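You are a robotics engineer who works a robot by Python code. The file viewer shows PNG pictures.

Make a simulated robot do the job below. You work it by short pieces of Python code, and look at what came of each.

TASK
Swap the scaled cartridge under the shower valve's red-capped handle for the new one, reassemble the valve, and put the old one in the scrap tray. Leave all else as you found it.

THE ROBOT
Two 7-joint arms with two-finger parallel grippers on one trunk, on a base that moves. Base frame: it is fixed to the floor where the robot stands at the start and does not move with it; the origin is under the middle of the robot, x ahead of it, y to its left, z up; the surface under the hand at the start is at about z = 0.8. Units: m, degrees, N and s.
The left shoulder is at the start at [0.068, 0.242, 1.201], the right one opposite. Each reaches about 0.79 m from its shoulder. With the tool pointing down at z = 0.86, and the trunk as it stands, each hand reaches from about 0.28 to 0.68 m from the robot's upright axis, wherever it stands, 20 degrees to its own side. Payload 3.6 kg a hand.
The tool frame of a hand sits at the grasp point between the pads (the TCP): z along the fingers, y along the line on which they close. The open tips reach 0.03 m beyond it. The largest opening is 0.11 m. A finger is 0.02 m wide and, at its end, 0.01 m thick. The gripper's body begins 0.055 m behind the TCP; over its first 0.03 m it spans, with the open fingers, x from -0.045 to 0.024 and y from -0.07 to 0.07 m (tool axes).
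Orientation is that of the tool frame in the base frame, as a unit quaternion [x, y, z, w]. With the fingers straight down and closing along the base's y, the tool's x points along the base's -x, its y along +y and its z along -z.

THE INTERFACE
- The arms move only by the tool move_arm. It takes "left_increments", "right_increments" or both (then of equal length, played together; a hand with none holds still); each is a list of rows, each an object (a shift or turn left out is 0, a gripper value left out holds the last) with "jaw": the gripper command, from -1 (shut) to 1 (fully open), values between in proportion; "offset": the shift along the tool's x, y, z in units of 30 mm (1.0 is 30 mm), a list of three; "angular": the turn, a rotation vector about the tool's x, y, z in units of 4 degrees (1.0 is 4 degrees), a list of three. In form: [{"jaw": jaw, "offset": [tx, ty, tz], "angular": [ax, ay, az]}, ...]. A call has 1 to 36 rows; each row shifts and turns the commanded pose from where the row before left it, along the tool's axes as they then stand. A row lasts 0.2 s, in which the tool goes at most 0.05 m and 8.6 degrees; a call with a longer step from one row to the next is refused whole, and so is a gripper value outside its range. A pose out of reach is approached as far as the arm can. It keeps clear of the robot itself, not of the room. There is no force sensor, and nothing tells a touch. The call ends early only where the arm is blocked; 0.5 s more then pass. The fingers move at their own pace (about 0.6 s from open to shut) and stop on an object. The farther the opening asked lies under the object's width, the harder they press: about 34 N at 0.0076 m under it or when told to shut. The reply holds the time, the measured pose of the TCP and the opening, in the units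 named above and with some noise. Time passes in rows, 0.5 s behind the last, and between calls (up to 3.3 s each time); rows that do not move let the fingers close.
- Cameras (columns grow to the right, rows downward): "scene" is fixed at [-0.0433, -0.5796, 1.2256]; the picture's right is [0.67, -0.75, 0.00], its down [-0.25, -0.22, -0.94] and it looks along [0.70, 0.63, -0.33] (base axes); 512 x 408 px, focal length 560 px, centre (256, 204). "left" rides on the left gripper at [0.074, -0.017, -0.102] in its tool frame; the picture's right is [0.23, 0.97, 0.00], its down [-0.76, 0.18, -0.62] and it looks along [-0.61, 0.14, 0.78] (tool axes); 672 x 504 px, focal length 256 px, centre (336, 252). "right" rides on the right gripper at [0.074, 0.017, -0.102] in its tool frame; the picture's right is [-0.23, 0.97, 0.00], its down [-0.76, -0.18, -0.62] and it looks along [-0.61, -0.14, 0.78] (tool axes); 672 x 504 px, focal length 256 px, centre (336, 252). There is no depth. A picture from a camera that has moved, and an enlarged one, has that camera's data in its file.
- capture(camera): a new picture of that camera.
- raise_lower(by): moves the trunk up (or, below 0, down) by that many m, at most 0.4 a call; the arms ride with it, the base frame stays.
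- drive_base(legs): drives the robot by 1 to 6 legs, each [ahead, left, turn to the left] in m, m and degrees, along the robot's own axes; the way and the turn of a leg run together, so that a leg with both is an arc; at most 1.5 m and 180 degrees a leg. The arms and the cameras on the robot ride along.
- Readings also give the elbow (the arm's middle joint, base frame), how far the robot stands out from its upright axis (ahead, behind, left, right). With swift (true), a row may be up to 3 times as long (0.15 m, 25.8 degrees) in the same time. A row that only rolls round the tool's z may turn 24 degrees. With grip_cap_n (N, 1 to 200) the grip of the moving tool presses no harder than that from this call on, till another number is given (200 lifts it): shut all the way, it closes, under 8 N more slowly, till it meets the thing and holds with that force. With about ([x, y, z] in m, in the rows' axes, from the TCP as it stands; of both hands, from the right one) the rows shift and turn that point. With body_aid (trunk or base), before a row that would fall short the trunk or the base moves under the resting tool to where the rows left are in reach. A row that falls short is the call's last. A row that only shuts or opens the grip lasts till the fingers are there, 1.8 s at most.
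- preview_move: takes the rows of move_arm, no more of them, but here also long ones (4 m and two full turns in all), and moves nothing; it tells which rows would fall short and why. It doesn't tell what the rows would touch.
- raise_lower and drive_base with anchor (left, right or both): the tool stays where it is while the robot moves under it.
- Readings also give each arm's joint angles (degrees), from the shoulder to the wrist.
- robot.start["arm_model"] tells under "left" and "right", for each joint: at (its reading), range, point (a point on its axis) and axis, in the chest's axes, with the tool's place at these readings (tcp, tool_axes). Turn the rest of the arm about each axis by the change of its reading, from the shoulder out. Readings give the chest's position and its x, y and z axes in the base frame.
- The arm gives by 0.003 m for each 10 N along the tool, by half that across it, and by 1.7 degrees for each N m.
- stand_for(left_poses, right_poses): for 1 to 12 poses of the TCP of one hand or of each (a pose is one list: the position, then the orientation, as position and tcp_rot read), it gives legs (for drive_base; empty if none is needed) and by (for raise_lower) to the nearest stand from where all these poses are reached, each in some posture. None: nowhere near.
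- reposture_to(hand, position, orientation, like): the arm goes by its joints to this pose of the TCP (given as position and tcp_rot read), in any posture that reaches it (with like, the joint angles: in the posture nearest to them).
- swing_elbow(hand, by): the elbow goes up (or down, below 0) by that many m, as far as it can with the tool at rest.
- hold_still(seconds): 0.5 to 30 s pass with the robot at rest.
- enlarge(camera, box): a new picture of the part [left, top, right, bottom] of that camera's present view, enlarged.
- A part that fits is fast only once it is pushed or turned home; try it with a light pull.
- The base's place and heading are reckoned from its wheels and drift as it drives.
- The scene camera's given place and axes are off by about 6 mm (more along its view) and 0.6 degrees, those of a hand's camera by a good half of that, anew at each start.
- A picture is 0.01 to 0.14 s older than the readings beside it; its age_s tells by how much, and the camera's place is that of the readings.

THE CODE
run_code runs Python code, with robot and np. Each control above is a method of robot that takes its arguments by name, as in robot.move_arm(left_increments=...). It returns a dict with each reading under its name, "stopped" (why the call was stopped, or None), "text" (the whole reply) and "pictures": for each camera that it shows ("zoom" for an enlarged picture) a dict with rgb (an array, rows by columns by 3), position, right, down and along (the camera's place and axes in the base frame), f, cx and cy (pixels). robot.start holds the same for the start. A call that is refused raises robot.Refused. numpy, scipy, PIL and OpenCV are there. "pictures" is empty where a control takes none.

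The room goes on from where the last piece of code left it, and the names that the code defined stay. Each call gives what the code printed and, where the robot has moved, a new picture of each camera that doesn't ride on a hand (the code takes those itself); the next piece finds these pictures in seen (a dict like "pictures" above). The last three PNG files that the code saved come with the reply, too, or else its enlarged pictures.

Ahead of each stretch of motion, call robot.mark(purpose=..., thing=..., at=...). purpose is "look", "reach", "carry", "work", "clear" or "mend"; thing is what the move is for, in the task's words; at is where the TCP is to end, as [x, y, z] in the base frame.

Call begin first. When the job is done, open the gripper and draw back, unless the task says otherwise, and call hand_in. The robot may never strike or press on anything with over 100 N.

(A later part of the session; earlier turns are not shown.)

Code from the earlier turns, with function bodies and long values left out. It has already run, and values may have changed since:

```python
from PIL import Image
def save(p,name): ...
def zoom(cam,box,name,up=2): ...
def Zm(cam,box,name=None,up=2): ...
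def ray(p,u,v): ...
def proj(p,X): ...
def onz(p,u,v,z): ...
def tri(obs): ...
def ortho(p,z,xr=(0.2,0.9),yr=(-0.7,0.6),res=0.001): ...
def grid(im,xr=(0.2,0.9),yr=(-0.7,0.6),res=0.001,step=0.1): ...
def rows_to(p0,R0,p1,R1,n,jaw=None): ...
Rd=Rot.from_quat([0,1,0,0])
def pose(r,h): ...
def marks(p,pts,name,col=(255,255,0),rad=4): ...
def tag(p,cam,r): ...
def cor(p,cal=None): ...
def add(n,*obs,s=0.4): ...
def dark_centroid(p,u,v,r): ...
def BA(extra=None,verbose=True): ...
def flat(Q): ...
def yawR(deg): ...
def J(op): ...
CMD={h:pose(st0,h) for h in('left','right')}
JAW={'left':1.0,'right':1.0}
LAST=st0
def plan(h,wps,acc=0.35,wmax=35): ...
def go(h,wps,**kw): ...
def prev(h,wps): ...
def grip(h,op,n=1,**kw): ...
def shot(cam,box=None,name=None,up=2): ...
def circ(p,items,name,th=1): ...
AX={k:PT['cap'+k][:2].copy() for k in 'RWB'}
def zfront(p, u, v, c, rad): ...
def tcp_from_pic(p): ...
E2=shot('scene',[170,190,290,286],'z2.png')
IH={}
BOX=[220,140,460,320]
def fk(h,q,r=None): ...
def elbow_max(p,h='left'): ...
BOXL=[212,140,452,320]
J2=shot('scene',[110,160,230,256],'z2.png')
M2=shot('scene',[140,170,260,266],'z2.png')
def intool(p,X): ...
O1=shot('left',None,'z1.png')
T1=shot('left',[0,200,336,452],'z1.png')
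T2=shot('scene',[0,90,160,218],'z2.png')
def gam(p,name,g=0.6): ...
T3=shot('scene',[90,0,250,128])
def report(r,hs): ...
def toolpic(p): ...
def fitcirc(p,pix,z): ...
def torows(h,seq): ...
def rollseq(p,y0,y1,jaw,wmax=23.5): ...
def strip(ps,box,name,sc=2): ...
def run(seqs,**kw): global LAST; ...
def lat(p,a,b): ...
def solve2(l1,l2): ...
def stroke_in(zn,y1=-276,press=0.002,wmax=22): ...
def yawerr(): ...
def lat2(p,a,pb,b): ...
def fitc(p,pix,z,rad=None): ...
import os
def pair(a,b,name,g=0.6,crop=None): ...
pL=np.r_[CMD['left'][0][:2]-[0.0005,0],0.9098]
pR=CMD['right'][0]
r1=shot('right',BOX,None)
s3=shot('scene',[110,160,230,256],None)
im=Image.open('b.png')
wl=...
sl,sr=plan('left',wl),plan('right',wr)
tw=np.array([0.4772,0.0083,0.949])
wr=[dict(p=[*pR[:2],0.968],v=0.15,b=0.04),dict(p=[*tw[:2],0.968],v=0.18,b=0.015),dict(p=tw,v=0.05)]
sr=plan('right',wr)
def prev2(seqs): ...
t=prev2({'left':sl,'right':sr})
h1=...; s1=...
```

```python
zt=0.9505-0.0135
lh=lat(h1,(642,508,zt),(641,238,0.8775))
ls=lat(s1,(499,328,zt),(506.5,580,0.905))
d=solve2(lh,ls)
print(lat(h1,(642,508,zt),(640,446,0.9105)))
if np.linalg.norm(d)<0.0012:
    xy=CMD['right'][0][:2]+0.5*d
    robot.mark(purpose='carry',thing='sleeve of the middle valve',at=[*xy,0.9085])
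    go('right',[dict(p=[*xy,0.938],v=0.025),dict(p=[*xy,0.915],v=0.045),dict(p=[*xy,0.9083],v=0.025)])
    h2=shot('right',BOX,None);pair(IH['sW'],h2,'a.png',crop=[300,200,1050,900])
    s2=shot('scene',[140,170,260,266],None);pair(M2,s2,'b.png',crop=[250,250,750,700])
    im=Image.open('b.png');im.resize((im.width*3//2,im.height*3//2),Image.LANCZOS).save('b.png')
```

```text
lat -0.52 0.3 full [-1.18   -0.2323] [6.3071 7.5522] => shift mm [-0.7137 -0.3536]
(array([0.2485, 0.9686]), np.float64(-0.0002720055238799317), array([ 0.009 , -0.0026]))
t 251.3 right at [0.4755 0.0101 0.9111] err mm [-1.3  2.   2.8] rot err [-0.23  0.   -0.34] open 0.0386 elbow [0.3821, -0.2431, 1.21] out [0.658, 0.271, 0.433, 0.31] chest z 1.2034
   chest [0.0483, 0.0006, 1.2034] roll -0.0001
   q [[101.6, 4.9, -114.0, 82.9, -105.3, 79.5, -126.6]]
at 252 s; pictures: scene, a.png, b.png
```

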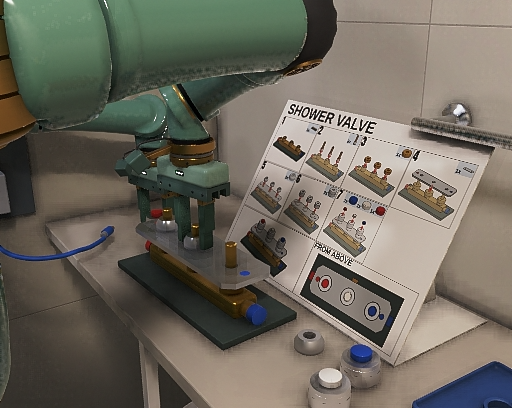

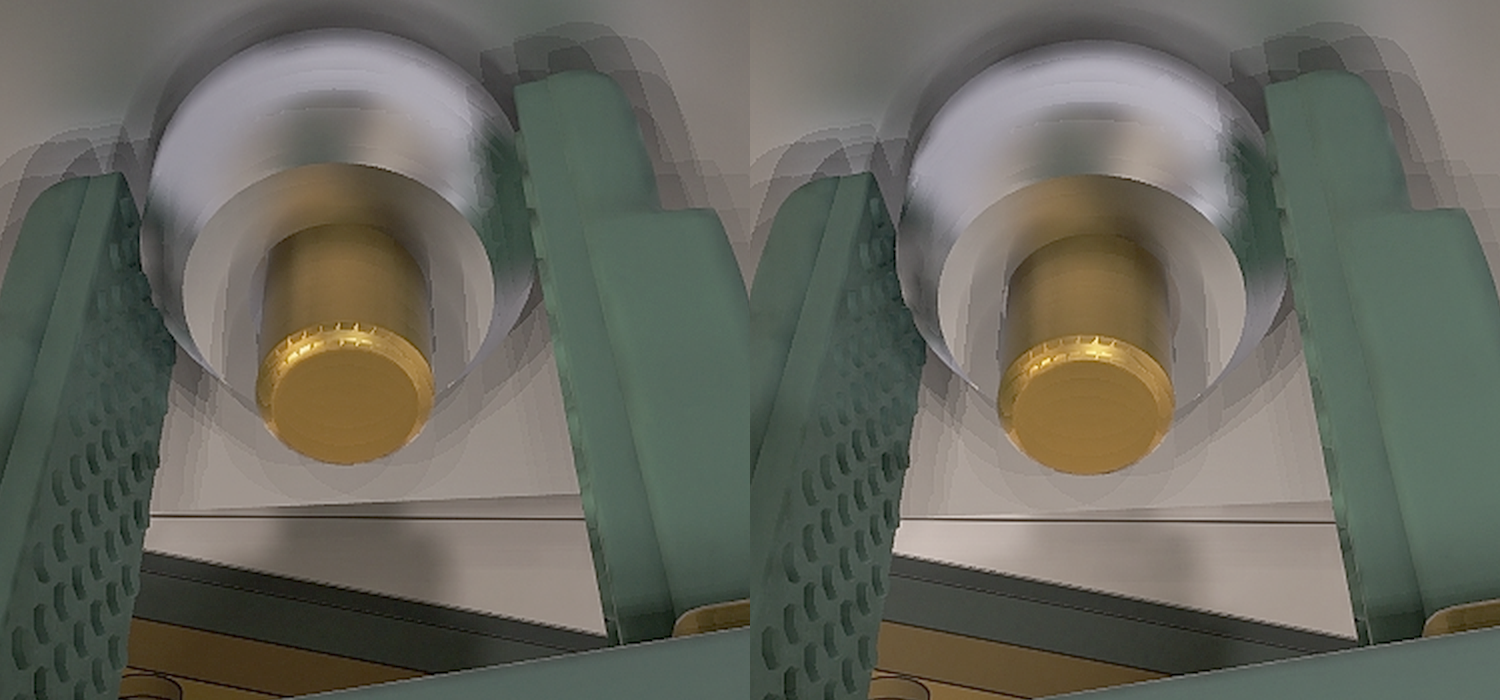

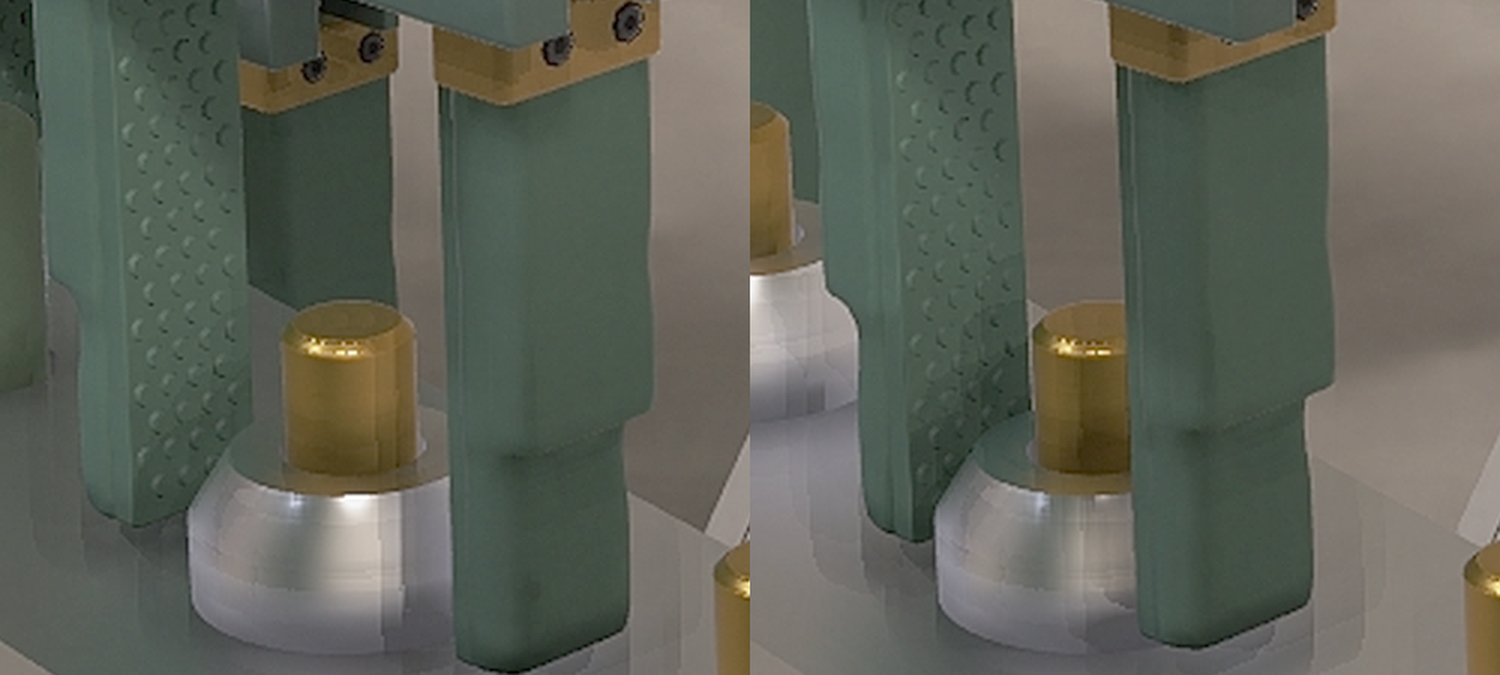

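```python
def release(h,z,op,dxy=(0,0)):
    p=np.r_[CMD[h][0][:2]+dxy,z];R=CMD[h][1]
    return [(p,R,-1.0),(p,R,J(op)),(p,R,J(op))]
def chain(h,seq,wps):
    keep=CMD[h],JAW[h];CMD[h]=(seq[-1][0],seq[-1][1]);JAW[h]=seq[-1][2]
    try: s=plan(h,wps)
    finally: CMD[h],JAW[h]=keep
    return seq+s
robot.mark(purpose='clear',thing='sleeve of the middle valve',at=[0.477,0.008,0.962])
rel=release('right',0.9098,0.056);run({'right':rel})
x,y=CMD['right'][0][:2]
robot.mark(purpose='reach',thing='sleeve of the blue valve',at=[0.47,-0.215,0.832])
go('right',[dict(p=[x,y,0.964],v=0.12,b=0.018),dict(p=[0.47,-0.215,0.96],v=0.2,b=0.04),dict(p=[0.47,-0.215,0.87],v=0.15),dict(p=[0.47,-0.215,0.832],v=0.06)])
r1=shot('right',BOX,None);pair(IH['sB'],r1,'a.png',crop=[300,200,1050,900])
```

```text
t 252.9 right at [0.4748 0.009  0.9102] err mm [-2.   0.9  0.4] rot err [-0.23  0.   -0.34] open 0.0553 elbow [0.3837, -0.2443, 1.2091] out [0.658, 0.271, 0.433, 0.311] chest z 1.2032
   chest [0.0489, 0.0006, 1.2032] roll -0.0001
   q [[101.6, 5.0, -114.1, 83.1, -105.4, 79.3, -126.4]]
t 256.4 right at [ 0.4664 -0.2139  0.8327] err mm [-3.6  1.1  0.7] rot err [-0.23  0.11 -0.34] open 0.0553 elbow [0.3286, -0.4154, 1.1822] out [0.658, 0.271, 0.433, 0.489] chest z 1.2032
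   chest [0.0491, 0.0005, 1.2032] roll 0.0
   q [[97.6, 37.3, -123.7, 98.2, -113.8, 66.6, -135.4]]
at 256 s; pictures: scene, a.png
```

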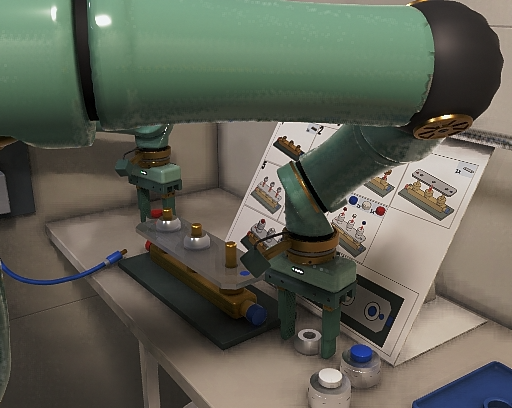

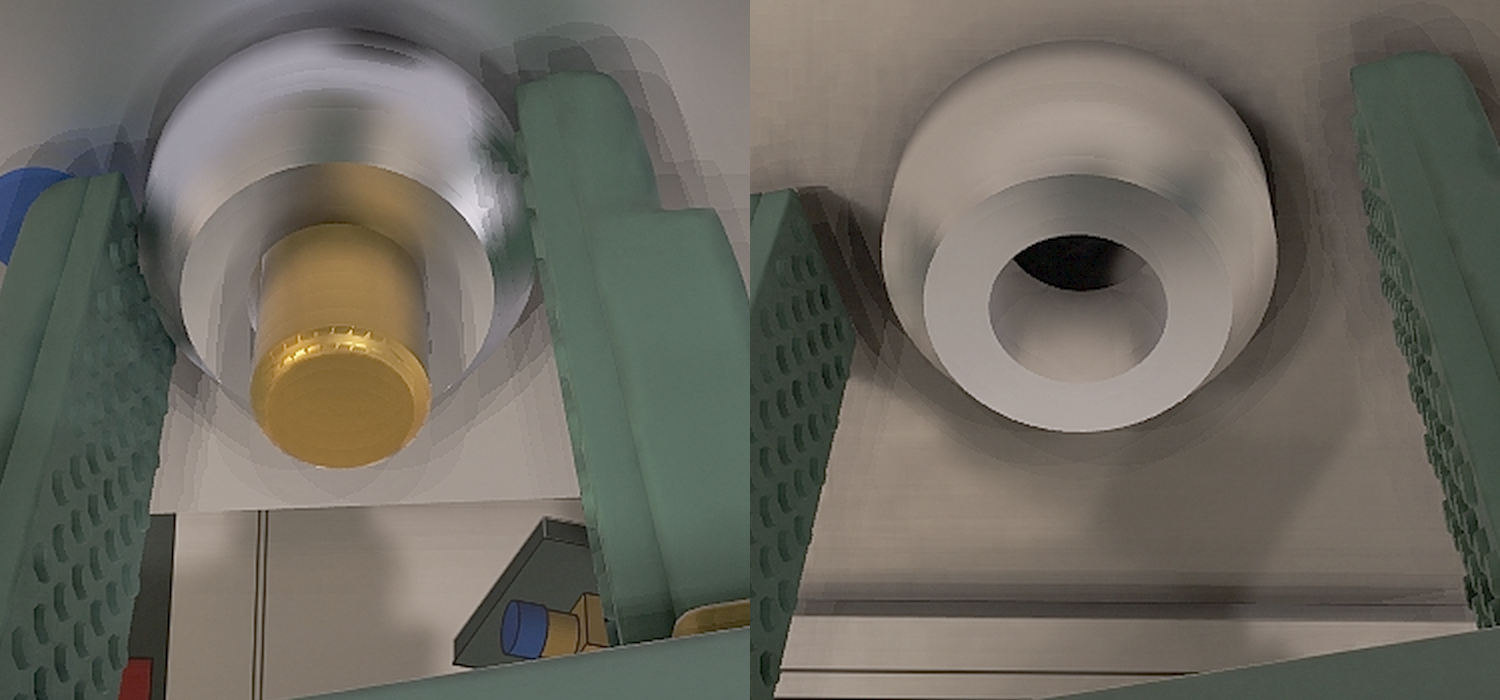

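```python
c1=shot('scene',[0,140,180,320],None);gam(c1,'a.png')
c2=shot('left',None,None);gam(c2,'b.png')
c3=shot('right',None,None);gam(c3,'c.png')
print(LAST['text'])
```

```text
time_s: 256.4
left_position: [0.5993, 0.2645, 0.835]
left_tcp_rot: [0.0, 1.0, 0.001, 0.0]
left_opening: 0.0637
left_joint angles: [70.3, 27.1, -69.0, 54.9, 96.0, -99.0, 55.4]
left_elbow: [0.3294, 0.3612, 1.0758]
right_position: [0.4664, -0.2139, 0.8327]
right_tcp_rot: [0.003, 1.0, -0.002, -0.001]
right_opening: 0.0553
right_joint angles: [97.6, 37.3, -123.7, 98.2, -113.8, 66.6, -135.4]
right_elbow: [0.3286, -0.4154, 1.1822]
right joints allow a turn about the tool's z of: [340.0, -40.0]
trunk travel left (down, up): [-0.316, 0.447]
robot x, y, heading: [0.0012, -0.0024, 0.2]
stands out: [0.658, 0.271, 0.433, 0.489]
chest position: [0.0491, 0.0005, 1.2032]
chest axes: [[0.991, 0.0, -0.134], [0.0, 1.0, 0.0], [0.134, 0.0, 0.991]]
at 256 s; pictures: a.png, b.png, c.png
```

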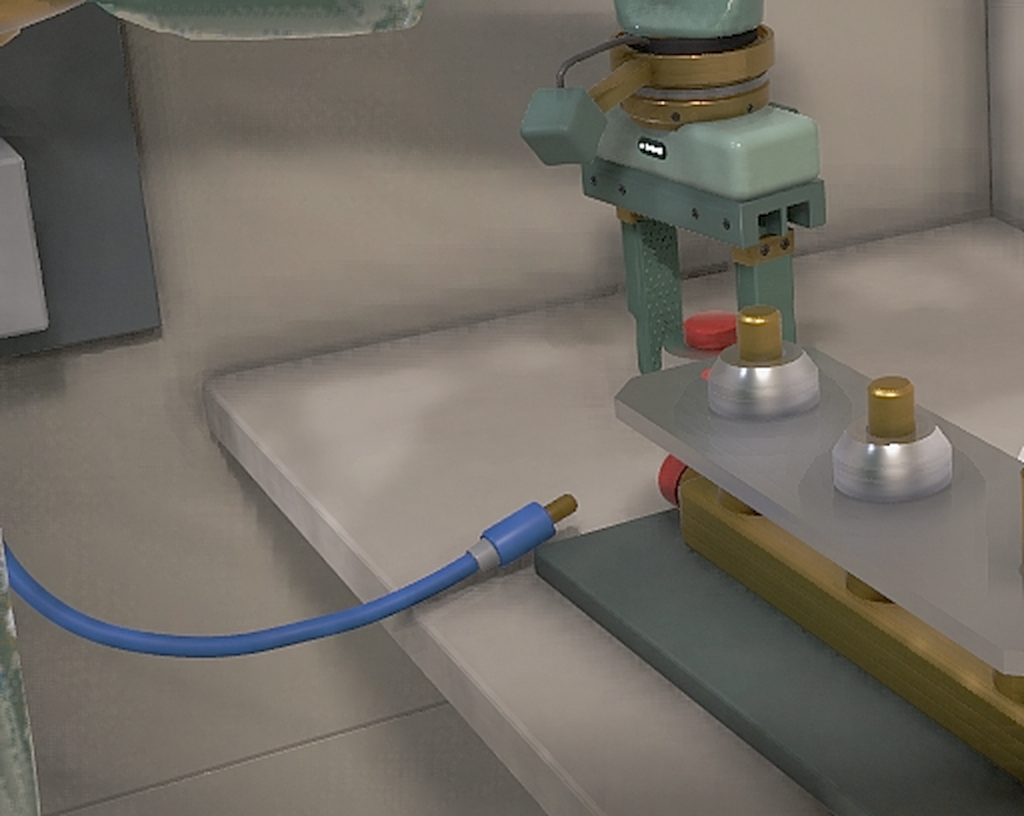

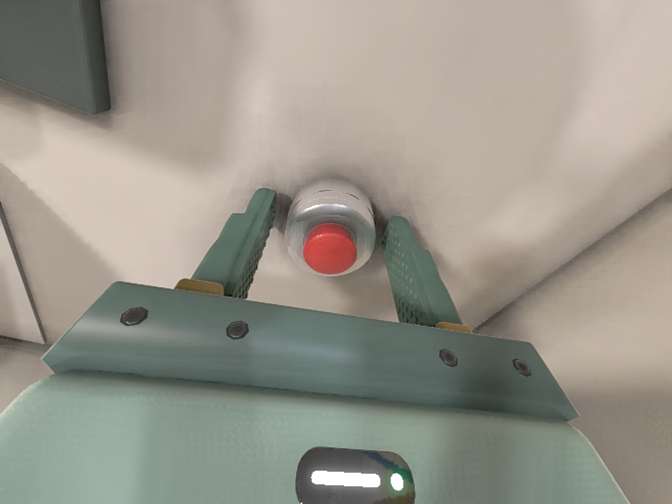

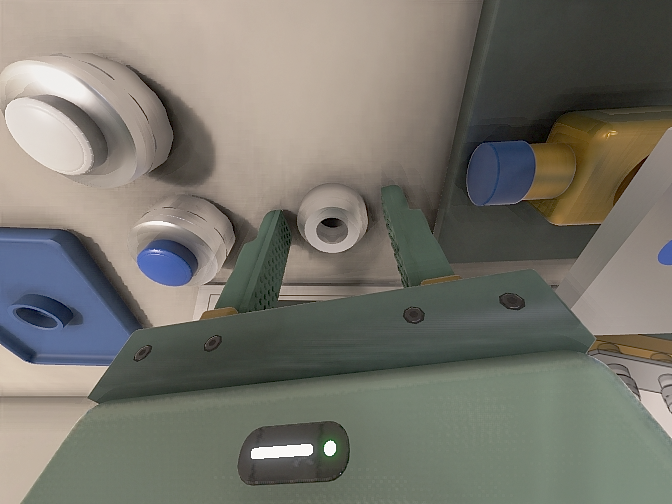

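```python
def allpics():
    out={}
    for k,v in list(globals().items()):
        if isinstance(v,dict):
            if 'rgb' in v and 'f' in v: out[k]=v
            else:
                for k2,v2 in v.items():
                    if isinstance(v2,dict) and 'rgb' in v2 and 'f' in v2: out[f'{k}[{k2}]']=v2
                    elif k2=='pictures' and isinstance(v2,dict):
                        for k3,v3 in v2.items(): out[f'{k}.{k3}']=v3
        elif isinstance(v,(list,tuple)):
            for i,v2 in enumerate(v):
                if isinstance(v2,dict) and 'rgb' in v2 and 'f' in v2: out[f'{k}[{i}]']=v2
    for k3,v3 in robot.start['pictures'].items(): out['start.'+k3]=v3
    return out
AP=allpics()
T=[np.array([0.3,0.46,0.95]),np.array([0.15,0.5,1.0]),np.array([0.3,0.45,1.1]),np.array([0.3,0.2,0.85]),np.array([0.2,0.4,0.8])]
for k,v in AP.items():
    H,W=np.asarray(v['rgb']).shape[:2];vis=[]
    for X in T:
        z=(X-np.array(v['position']))@np.array(v['along']);u=proj(v,X)
        vis.append(int(z>0 and 0<=u[0]<W and 0<=u[1]<H))
    if any(vis): print(k,v.get('cam'),(H,W),round(v['f']),np.round(v['position'],3),np.round(v['along'],2),vis)
print(sorted(os.listdir('.')))
```

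```text
seen[scene] None (408, 512) 560 [-0.043 -0.58   1.226] [ 0.7   0.63 -0.33] [0, 0, 0, 1, 0]
P[scene0] scene (408, 512) 560 [-0.043 -0.58   1.226] [ 0.7   0.63 -0.33] [0, 0, 0, 1, 0]
S4 scene (816, 1024) 2178 [-0.043 -0.58   1.226] [ 0.7   0.63 -0.33] [0, 0, 0, 1, 0]
st0.scene scene (408, 512) 560 [-0.043 -0.58   1.226] [ 0.7   0.63 -0.33] [0, 0, 0, 1, 0]
pics[S4] scene (816, 1024) 2178 [-0.043 -0.58   1.226] [ 0.7   0.63 -0.33] [0, 0, 0, 1, 0]
pics[O1] left (504, 672) 256 [0.675 0.28  1.03 ] [-0.61 -0.13 -0.78] [1, 0, 0, 1, 1]
pics[T1] left (1008, 1344) 1024 [0.674 0.28  1.031] [-0.61 -0.13 -0.78] [1, 0, 0, 1, 1]
O1 left (504, 672) 256 [0.675 0.28  1.03 ] [-0.61 -0.13 -0.78] [1, 0, 0, 1, 1]
T1 left (1008, 1344) 1024 [0.674 0.28  1.031] [-0.61 -0.13 -0.78] [1, 0, 0, 1, 1]
c1 scene (816, 1024) 2541 [-0.043 -0.58   1.226] [ 0.7   0.63 -0.33] [0, 0, 0, 1, 0]
start.scene scene (408, 512) 560 [-0.043 -0.58   1.226] [ 0.7   0.63 -0.33] [0, 0, 0, 1, 0]
['.link', '.mark', '.new', '.shown', 'a.png', 'b.png', 'c.png', 'l.png', 'left0.png', 'now.json', 'o0.png', 'o1.png', 'o2.png', 'pics', 'printed.txt', 'right0.png', 's.png', 'z.png', 'z1.png', 'z2.png', 'z3.png']
at 256 s; pictures: none, as the robot has not moved
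```

```python
im=np.asarray(O1['rgb']).astype(float);Image.fromarray((255*(im/255)**0.6).astype(np.uint8)).resize((1344,1008),Image.LANCZOS).save('a.png')
gam(T1,'b.png')
im=np.asarray(robot.start['pictures']['scene']['rgb']).astype(float);Image.fromarray((255*(im/255)**0.6).astype(np.uint8)).resize((1024,816),Image.LANCZOS).save('c.png')
```

```text
at 256 s; pictures: a.png, b.png, c.png
```

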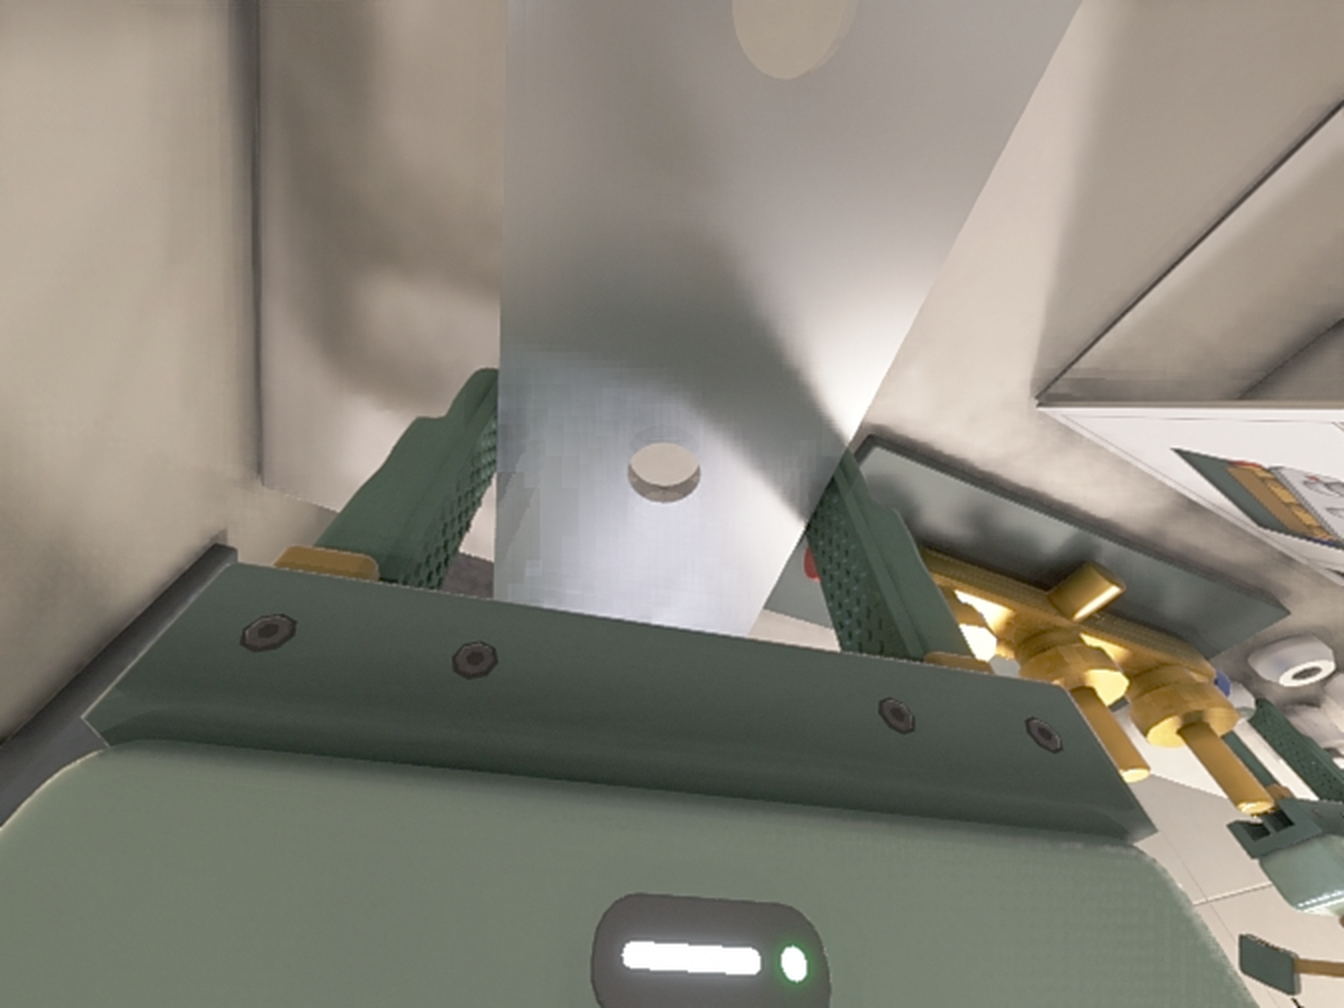

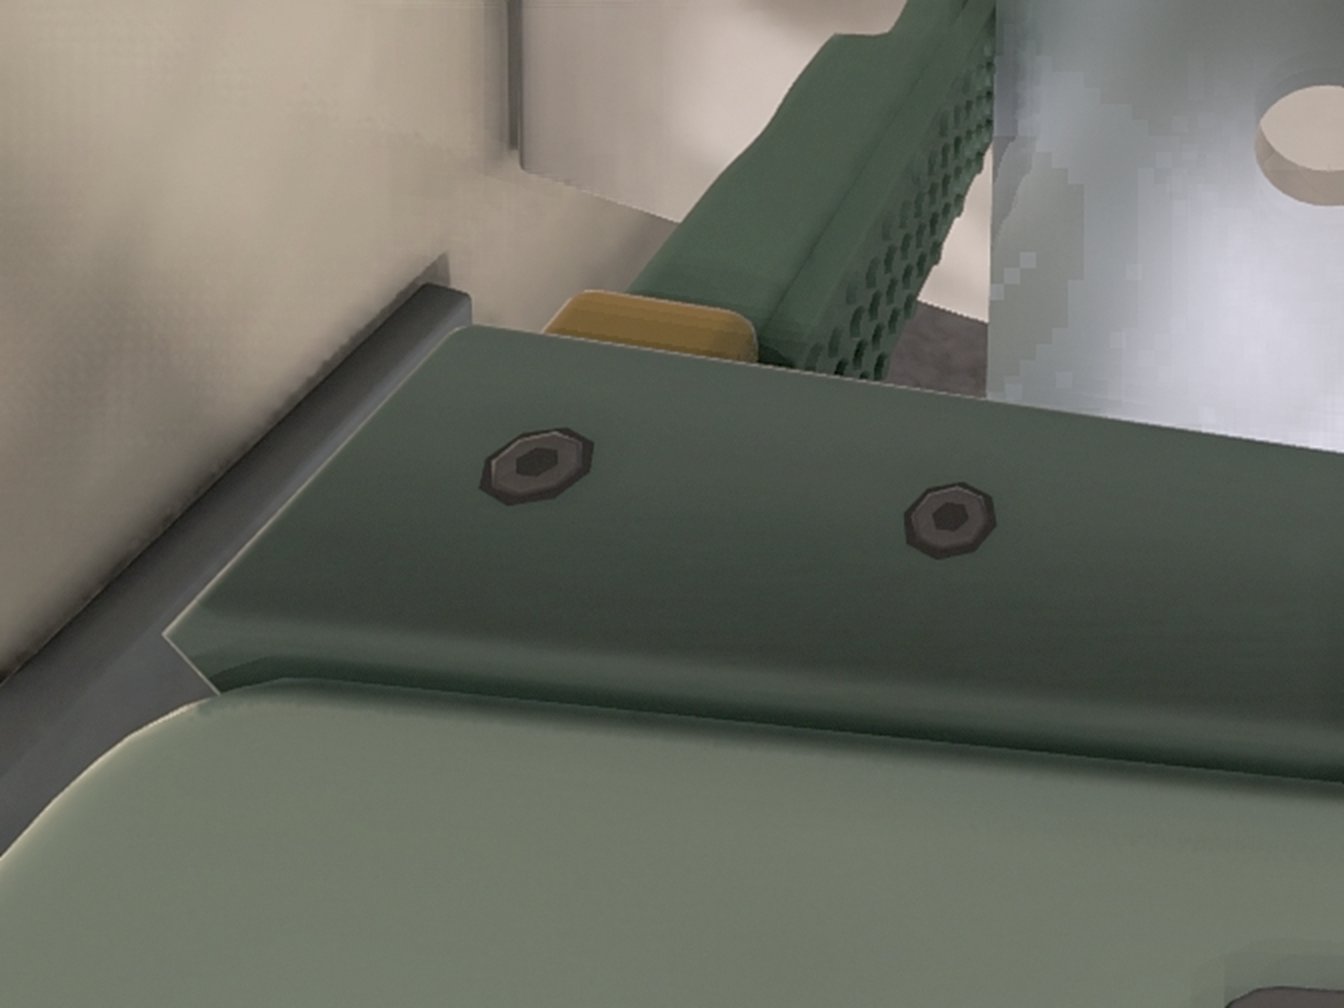

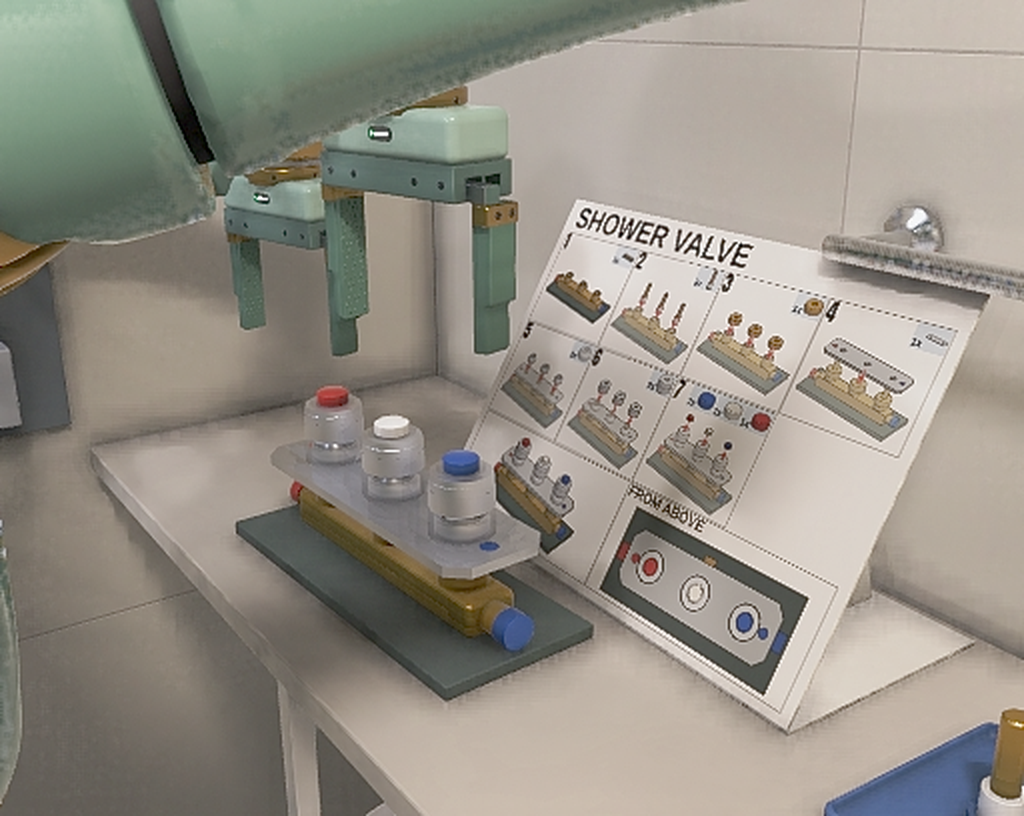

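```python
T=[np.array([x,y,z]) for x in(0.0,0.15,0.3,0.42) for y in (0.3,0.45) for z in (0.5,0.7,0.9,1.1)]
for k,v in AP.items():
    if k.startswith('pics['): continue
    H,W=np.asarray(v['rgb']).shape[:2];vis=[]
    for X in T:
        z=(X-np.array(v['position']))@np.array(v['along']);u=proj(v,X)
        vis.append(int(z>0 and 0<=u[0]<W and 0<=u[1]<H))
    if sum(vis)>1 and v['f']<1100: print(k,v.get('cam'),(H,W),round(v['f']),np.round(v['position'],3),np.round(v['along'],2),sum(vis))
for k in ['T2','T3']:
    print(k)
gam(T2,'a.png');gam(T3,'b.png')
im=np.asarray(robot.start['pictures']['scene']['rgb'])[220:320,0:60];Image.fromarray(im).resize((480,800),Image.LANCZOS).save('c.png')
```

```text
seen[scene] None (408, 512) 560 [-0.043 -0.58   1.226] [ 0.7   0.63 -0.33] 9
P[left0] left (504, 672) 256 [0.416 0.116 1.104] [ 0.61  0.14 -0.78] 7
P[right0] right (504, 672) 256 [ 0.322 -0.094  1.178] [ 0.61 -0.14 -0.78] 3
P[scene0] scene (408, 512) 560 [-0.043 -0.58   1.226] [ 0.7   0.63 -0.33] 9
st0.scene scene (408, 512) 560 [-0.043 -0.58   1.226] [ 0.7   0.63 -0.33] 9
st0.right None (504, 672) 256 [ 0.322 -0.094  1.178] [ 0.61 -0.14 -0.78] 3
st0.left None (504, 672) 256 [0.416 0.116 1.104] [ 0.61  0.14 -0.78] 7
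O1 left (504, 672) 256 [0.675 0.28  1.03 ] [-0.61 -0.13 -0.78] 24
T1 left (1008, 1344) 1024 [0.674 0.28  1.031] [-0.61 -0.13 -0.78] 20
start.scene scene (408, 512) 560 [-0.043 -0.58   1.226] [ 0.7   0.63 -0.33] 9
start.right None (504, 672) 256 [ 0.322 -0.094  1.178] [ 0.61 -0.14 -0.78] 3
start.left None (504, 672) 256 [0.416 0.116 1.104] [ 0.61  0.14 -0.78] 7
T2
T3
at 256 s; pictures: a.png, b.png, c.png
```

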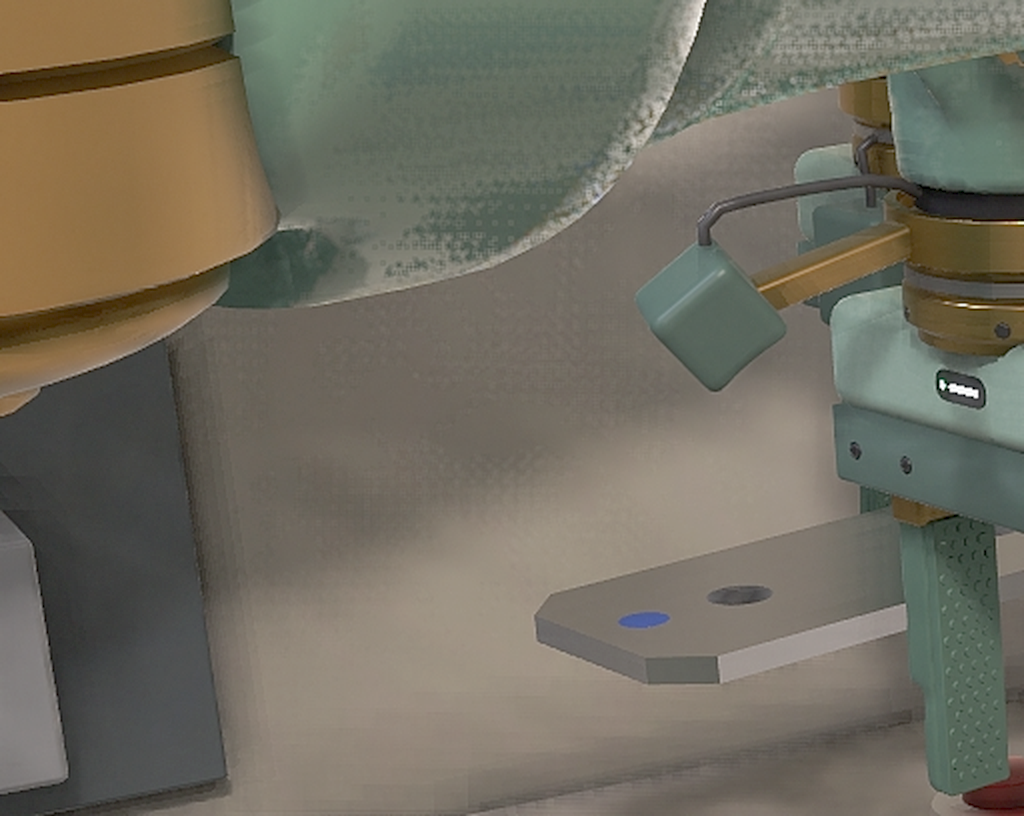

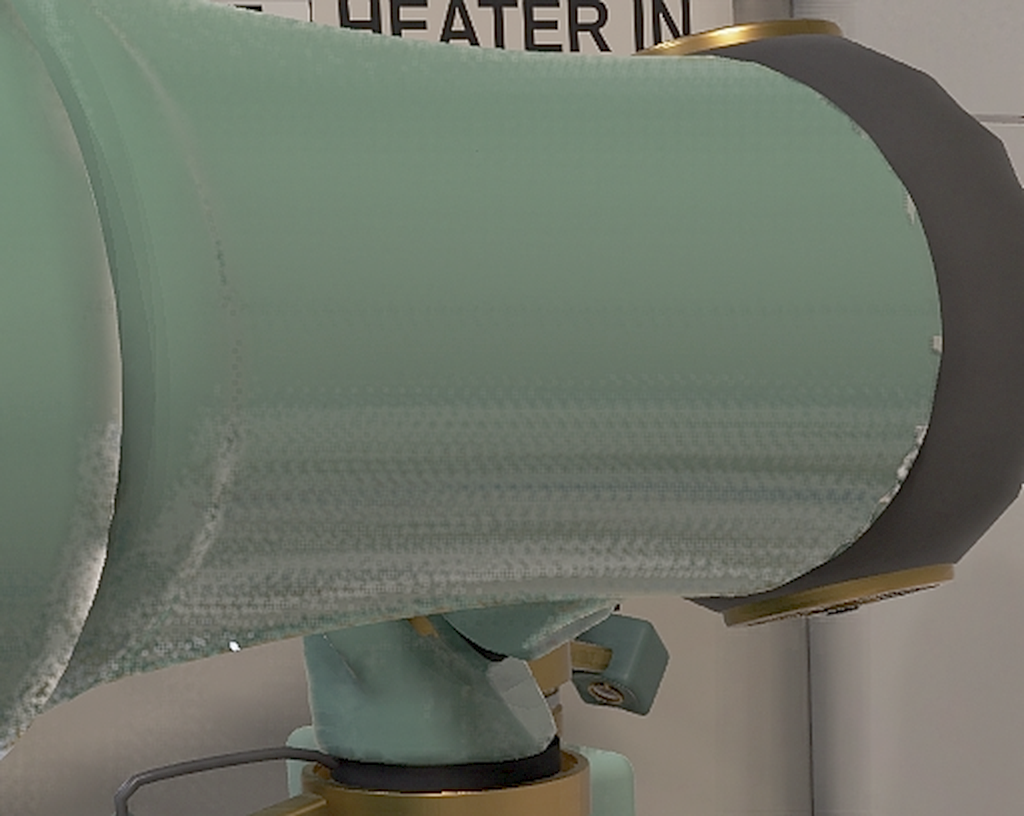

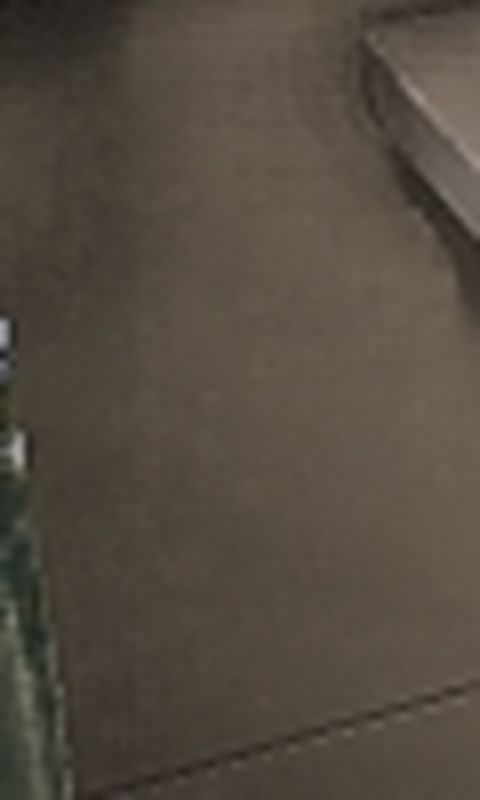

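```python
print(onz(cor(c1),410,600,0.805),onz(cor(c1),520,535,0.82),onz(cor(c1),520,535,0.85))
HOSE0=c1
robot.mark(purpose='reach',thing='sleeve of the blue valve',at=[0.47,-0.215,0.832])
grip('right',0.0)
tb=np.array([0.4612,-0.0806,0.949])
robot.mark(purpose='carry',thing='sleeve of the blue valve',at=[*tb[:2],0.9085])
go('right',[dict(p=[0.47,-0.215,0.968],v=0.15,b=0.04),dict(p=[*tb[:2],0.968],v=0.18,b=0.015),dict(p=tb,v=0.05)])
h1=shot('right',BOX,None);gam(h1,'a.png')
s1=shot('scene',[196,206,266,262],None);gam(s1,'b.png')
```

```text
[0.392  0.1835 0.805 ] [0.4344 0.1727 0.82  ] [0.3985 0.1166 0.85  ]
t 257.0 right at [ 0.4667 -0.2132  0.834 ] err mm [-3.3  1.8  2. ] rot err [-0.23  0.11 -0.34] open 0.0389 elbow [0.3277, -0.4097, 1.1815] out [0.658, 0.271, 0.433, 0.489] chest z 1.2033
   chest [0.0489, 0.0005, 1.2033] roll 0.0
   q [[97.6, 37.4, -123.7, 98.3, -113.8, 66.7, -135.3]]
t 259.8 right at [ 0.4582 -0.0783  0.9484] err mm [-3.   2.3 -0.6] rot err [-0.23  0.   -0.23] open 0.0389 elbow [0.3666, -0.3351, 1.2457] out [0.658, 0.271, 0.433, 0.4] chest z 1.2033
   chest [0.0489, 0.0006, 1.2033] roll -0.0001
   q [[108.4, 21.5, -114.7, 100.8, -106.6, 80.7, -126.9]]
at 260 s; pictures: scene, a.png, b.png
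```

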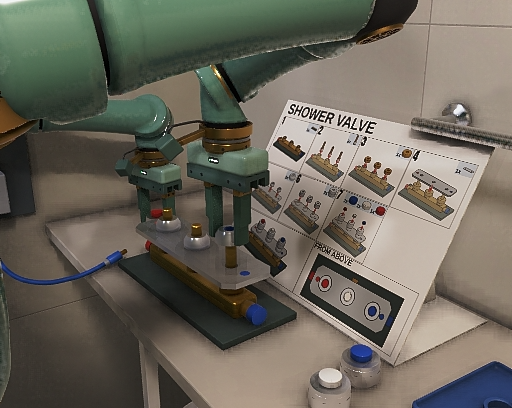

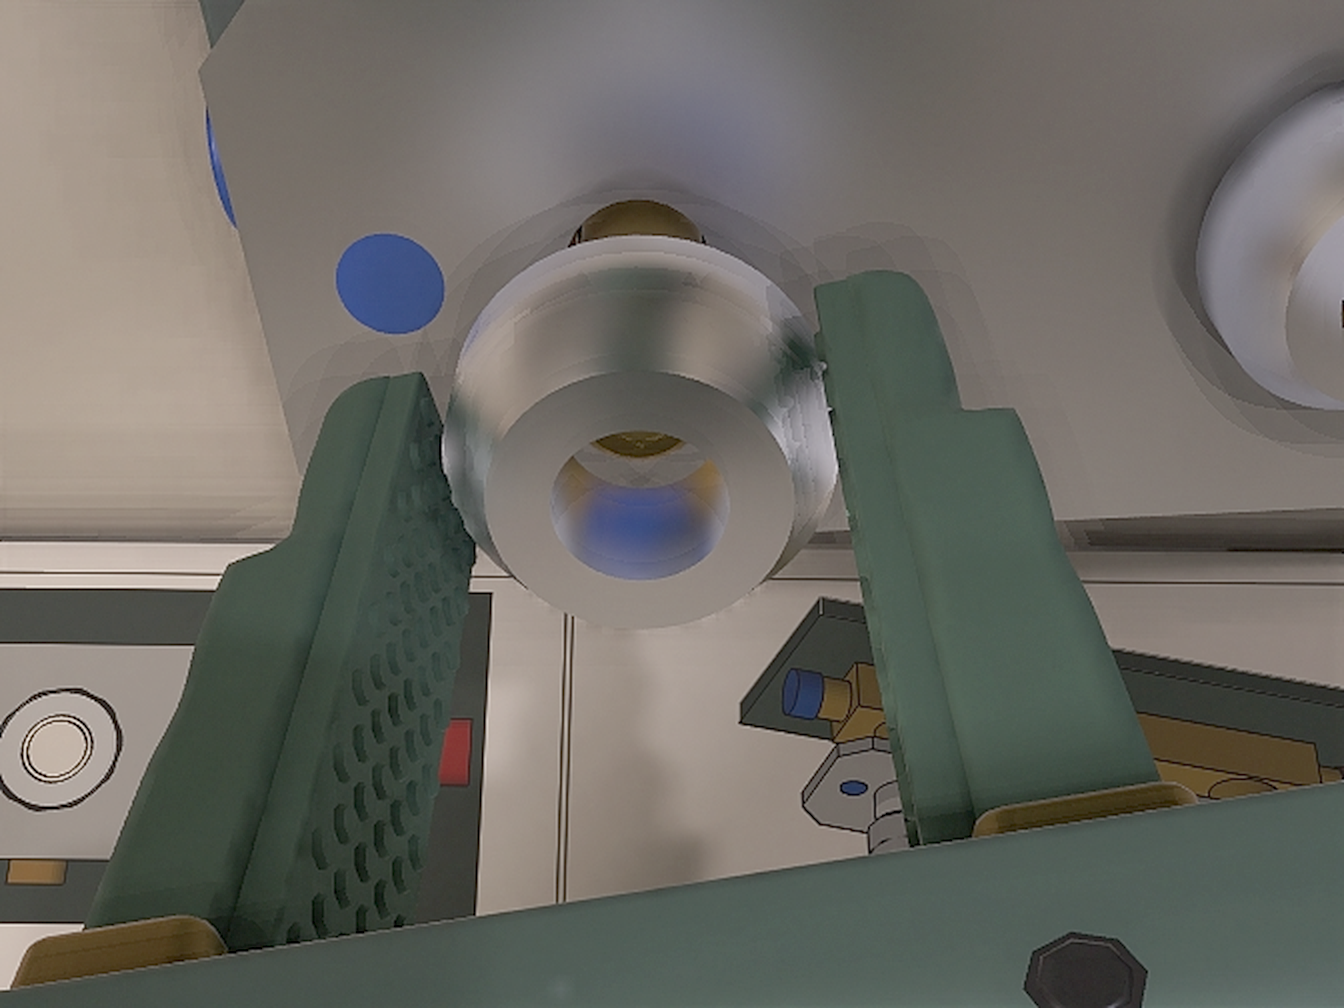

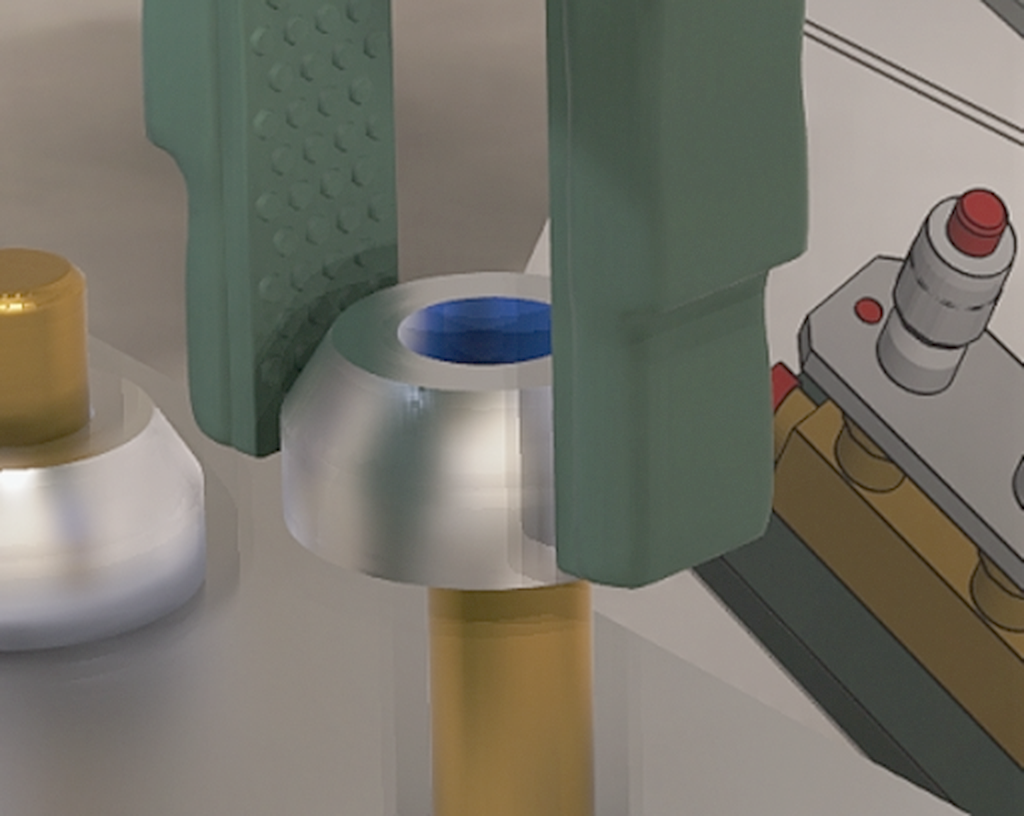

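```python
zt=0.949-0.0135
lh=lat(h1,(640,505,zt),(638,250,0.8775))
ls=lat(s1,(487,331,zt),(510,600,0.905))
d=solve2(lh,ls)
print(lat(h1,(640,505,zt),(637,458,0.9105)))
xy=CMD['right'][0][:2]+0.8*d
robot.mark(purpose='carry',thing='sleeve of the blue valve',at=[*xy,0.9085])
go('right',[dict(p=[*xy,0.946],v=0.015,b=0.001),dict(p=[*xy,0.935],v=0.025)])
z=LAST['right_position'][2]
if z<0.9385:
    go('right',[dict(p=[*xy,0.915],v=0.045),dict(p=[*xy,0.9083],v=0.025)])
h2=shot('right',BOX,None);pair(IH['sB'],h2,'a.png',crop=[300,200,1050,900])
s2=shot('scene',[170,190,290,286],None);pair(E2,s2,'b.png',crop=[250,250,750,700])
im=Image.open('b.png');im.resize((im.width*3//2,im.height*3//2),Image.LANCZOS).save('b.png')
```

```text
lat -0.81 -1.69 full [-0.0353 -0.8264] [5.1176 2.6822] => shift mm [ 1.2257 -1.1674]
(array([0.2557, 0.9668]), np.float64(-0.00037880032037760096), array([ 0.0099, -0.003 ]))
t 260.9 right at [ 0.4619 -0.0804  0.9348] err mm [-0.3  1.1 -0.2] rot err [-0.23  0.11 -0.23] open 0.0389 elbow [0.3643, -0.3306, 1.2382] out [0.658, 0.271, 0.433, 0.399] chest z 1.2032
   chest [0.049, 0.0005, 1.2032] roll 0.0
   q [[106.8, 21.3, -115.4, 100.0, -107.5, 79.4, -126.6]]
t 262.2 right at [ 0.4592 -0.0803  0.9107] err mm [-3.   1.2  2.4] rot err [-0.23  0.   -0.23] open 0.0389 elbow [0.3689, -0.3277, 1.2205] out [0.658, 0.271, 0.433, 0.396] chest z 1.2027
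   chest [0.0479, 0.0, 1.2027] roll -0.0002
   q [[104.0, 20.6, -116.5, 98.7, -109.3, 77.1, -125.3]]
at 262 s; pictures: scene, a.png, b.png
```

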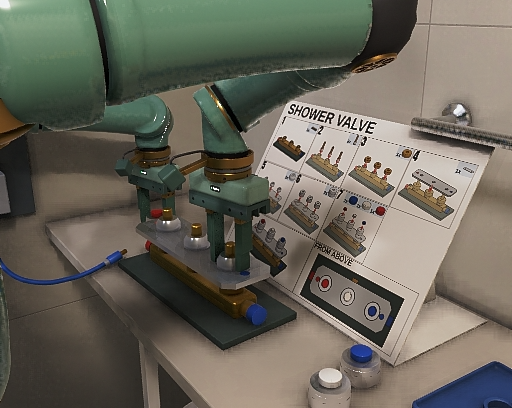

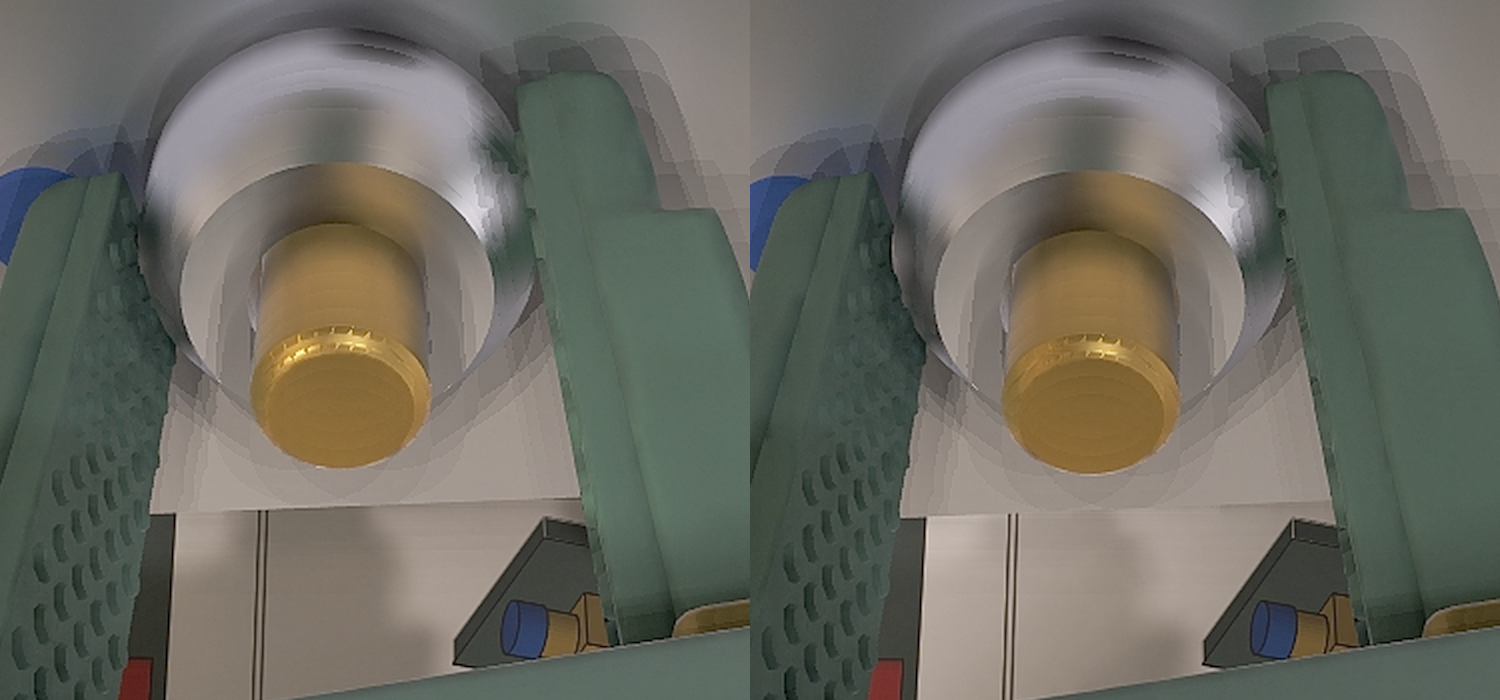

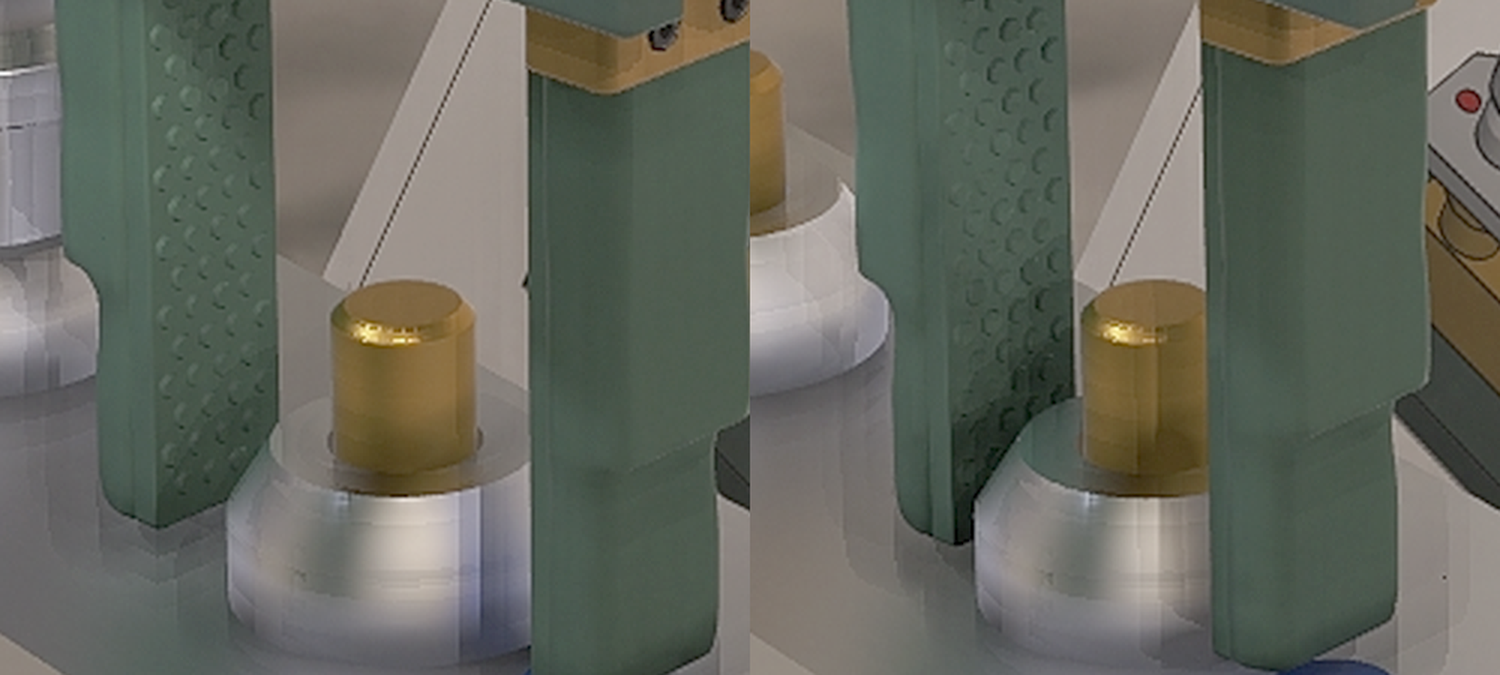

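```python
robot.mark(purpose='clear',thing='sleeve of the blue valve',at=[0.462,-0.081,0.955])
rel=release('right',0.9098,0.064);run({'right':rel})
x,y=CMD['right'][0][:2]
w=[dict(p=[x,y,0.962],v=0.12,b=0.015),dict(p=[0.3958,-0.30,0.945],v=0.2,b=0.05),dict(p=[0.3958,-0.30,0.88],v=0.15),dict(p=[0.3958,-0.30,0.836],v=0.06)]
s=plan('right',w)
if 'every row is in reach' in prev2({'right':s}):
    robot.mark(purpose='reach',thing='white-capped handle',at=[0.3958,-0.30,0.836])
    run({'right':s})
    r1=shot('right',BOX,None);pair(IH['hW'],r1,'a.png',crop=[300,150,1050,900])
    W5=shot('right',None,None);gam(W5,'b.png')
```

```text
t 263.1 right at [ 0.4596 -0.0798  0.9108] err mm [-2.6  1.7  1. ] rot err [-0.23  0.   -0.23] open 0.0637 elbow [0.3689, -0.3277, 1.2205] out [0.658, 0.271, 0.433, 0.397] chest z 1.2025
   chest [0.0483, -0.0001, 1.2025] roll -0.0001
   q [[104.0, 20.7, -116.5, 98.9, -109.4, 77.1, -125.2]]
every row is in reach
t 266.7 right at [ 0.3929 -0.2981  0.8372] err mm [-2.9  1.9  1.2] rot err [-0.23  0.   -0.23] open 0.0637 elbow [0.249, -0.496, 1.1832] out [0.658, 0.271, 0.434, 0.572] chest z 1.2019
   chest [0.0491, -0.0004, 1.2019] roll 0.0005
   q [[98.7, 58.5, -125.9, 115.4, -125.3, 68.9, -137.2]]
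at 267 s; pictures: scene, a.png, b.png
```

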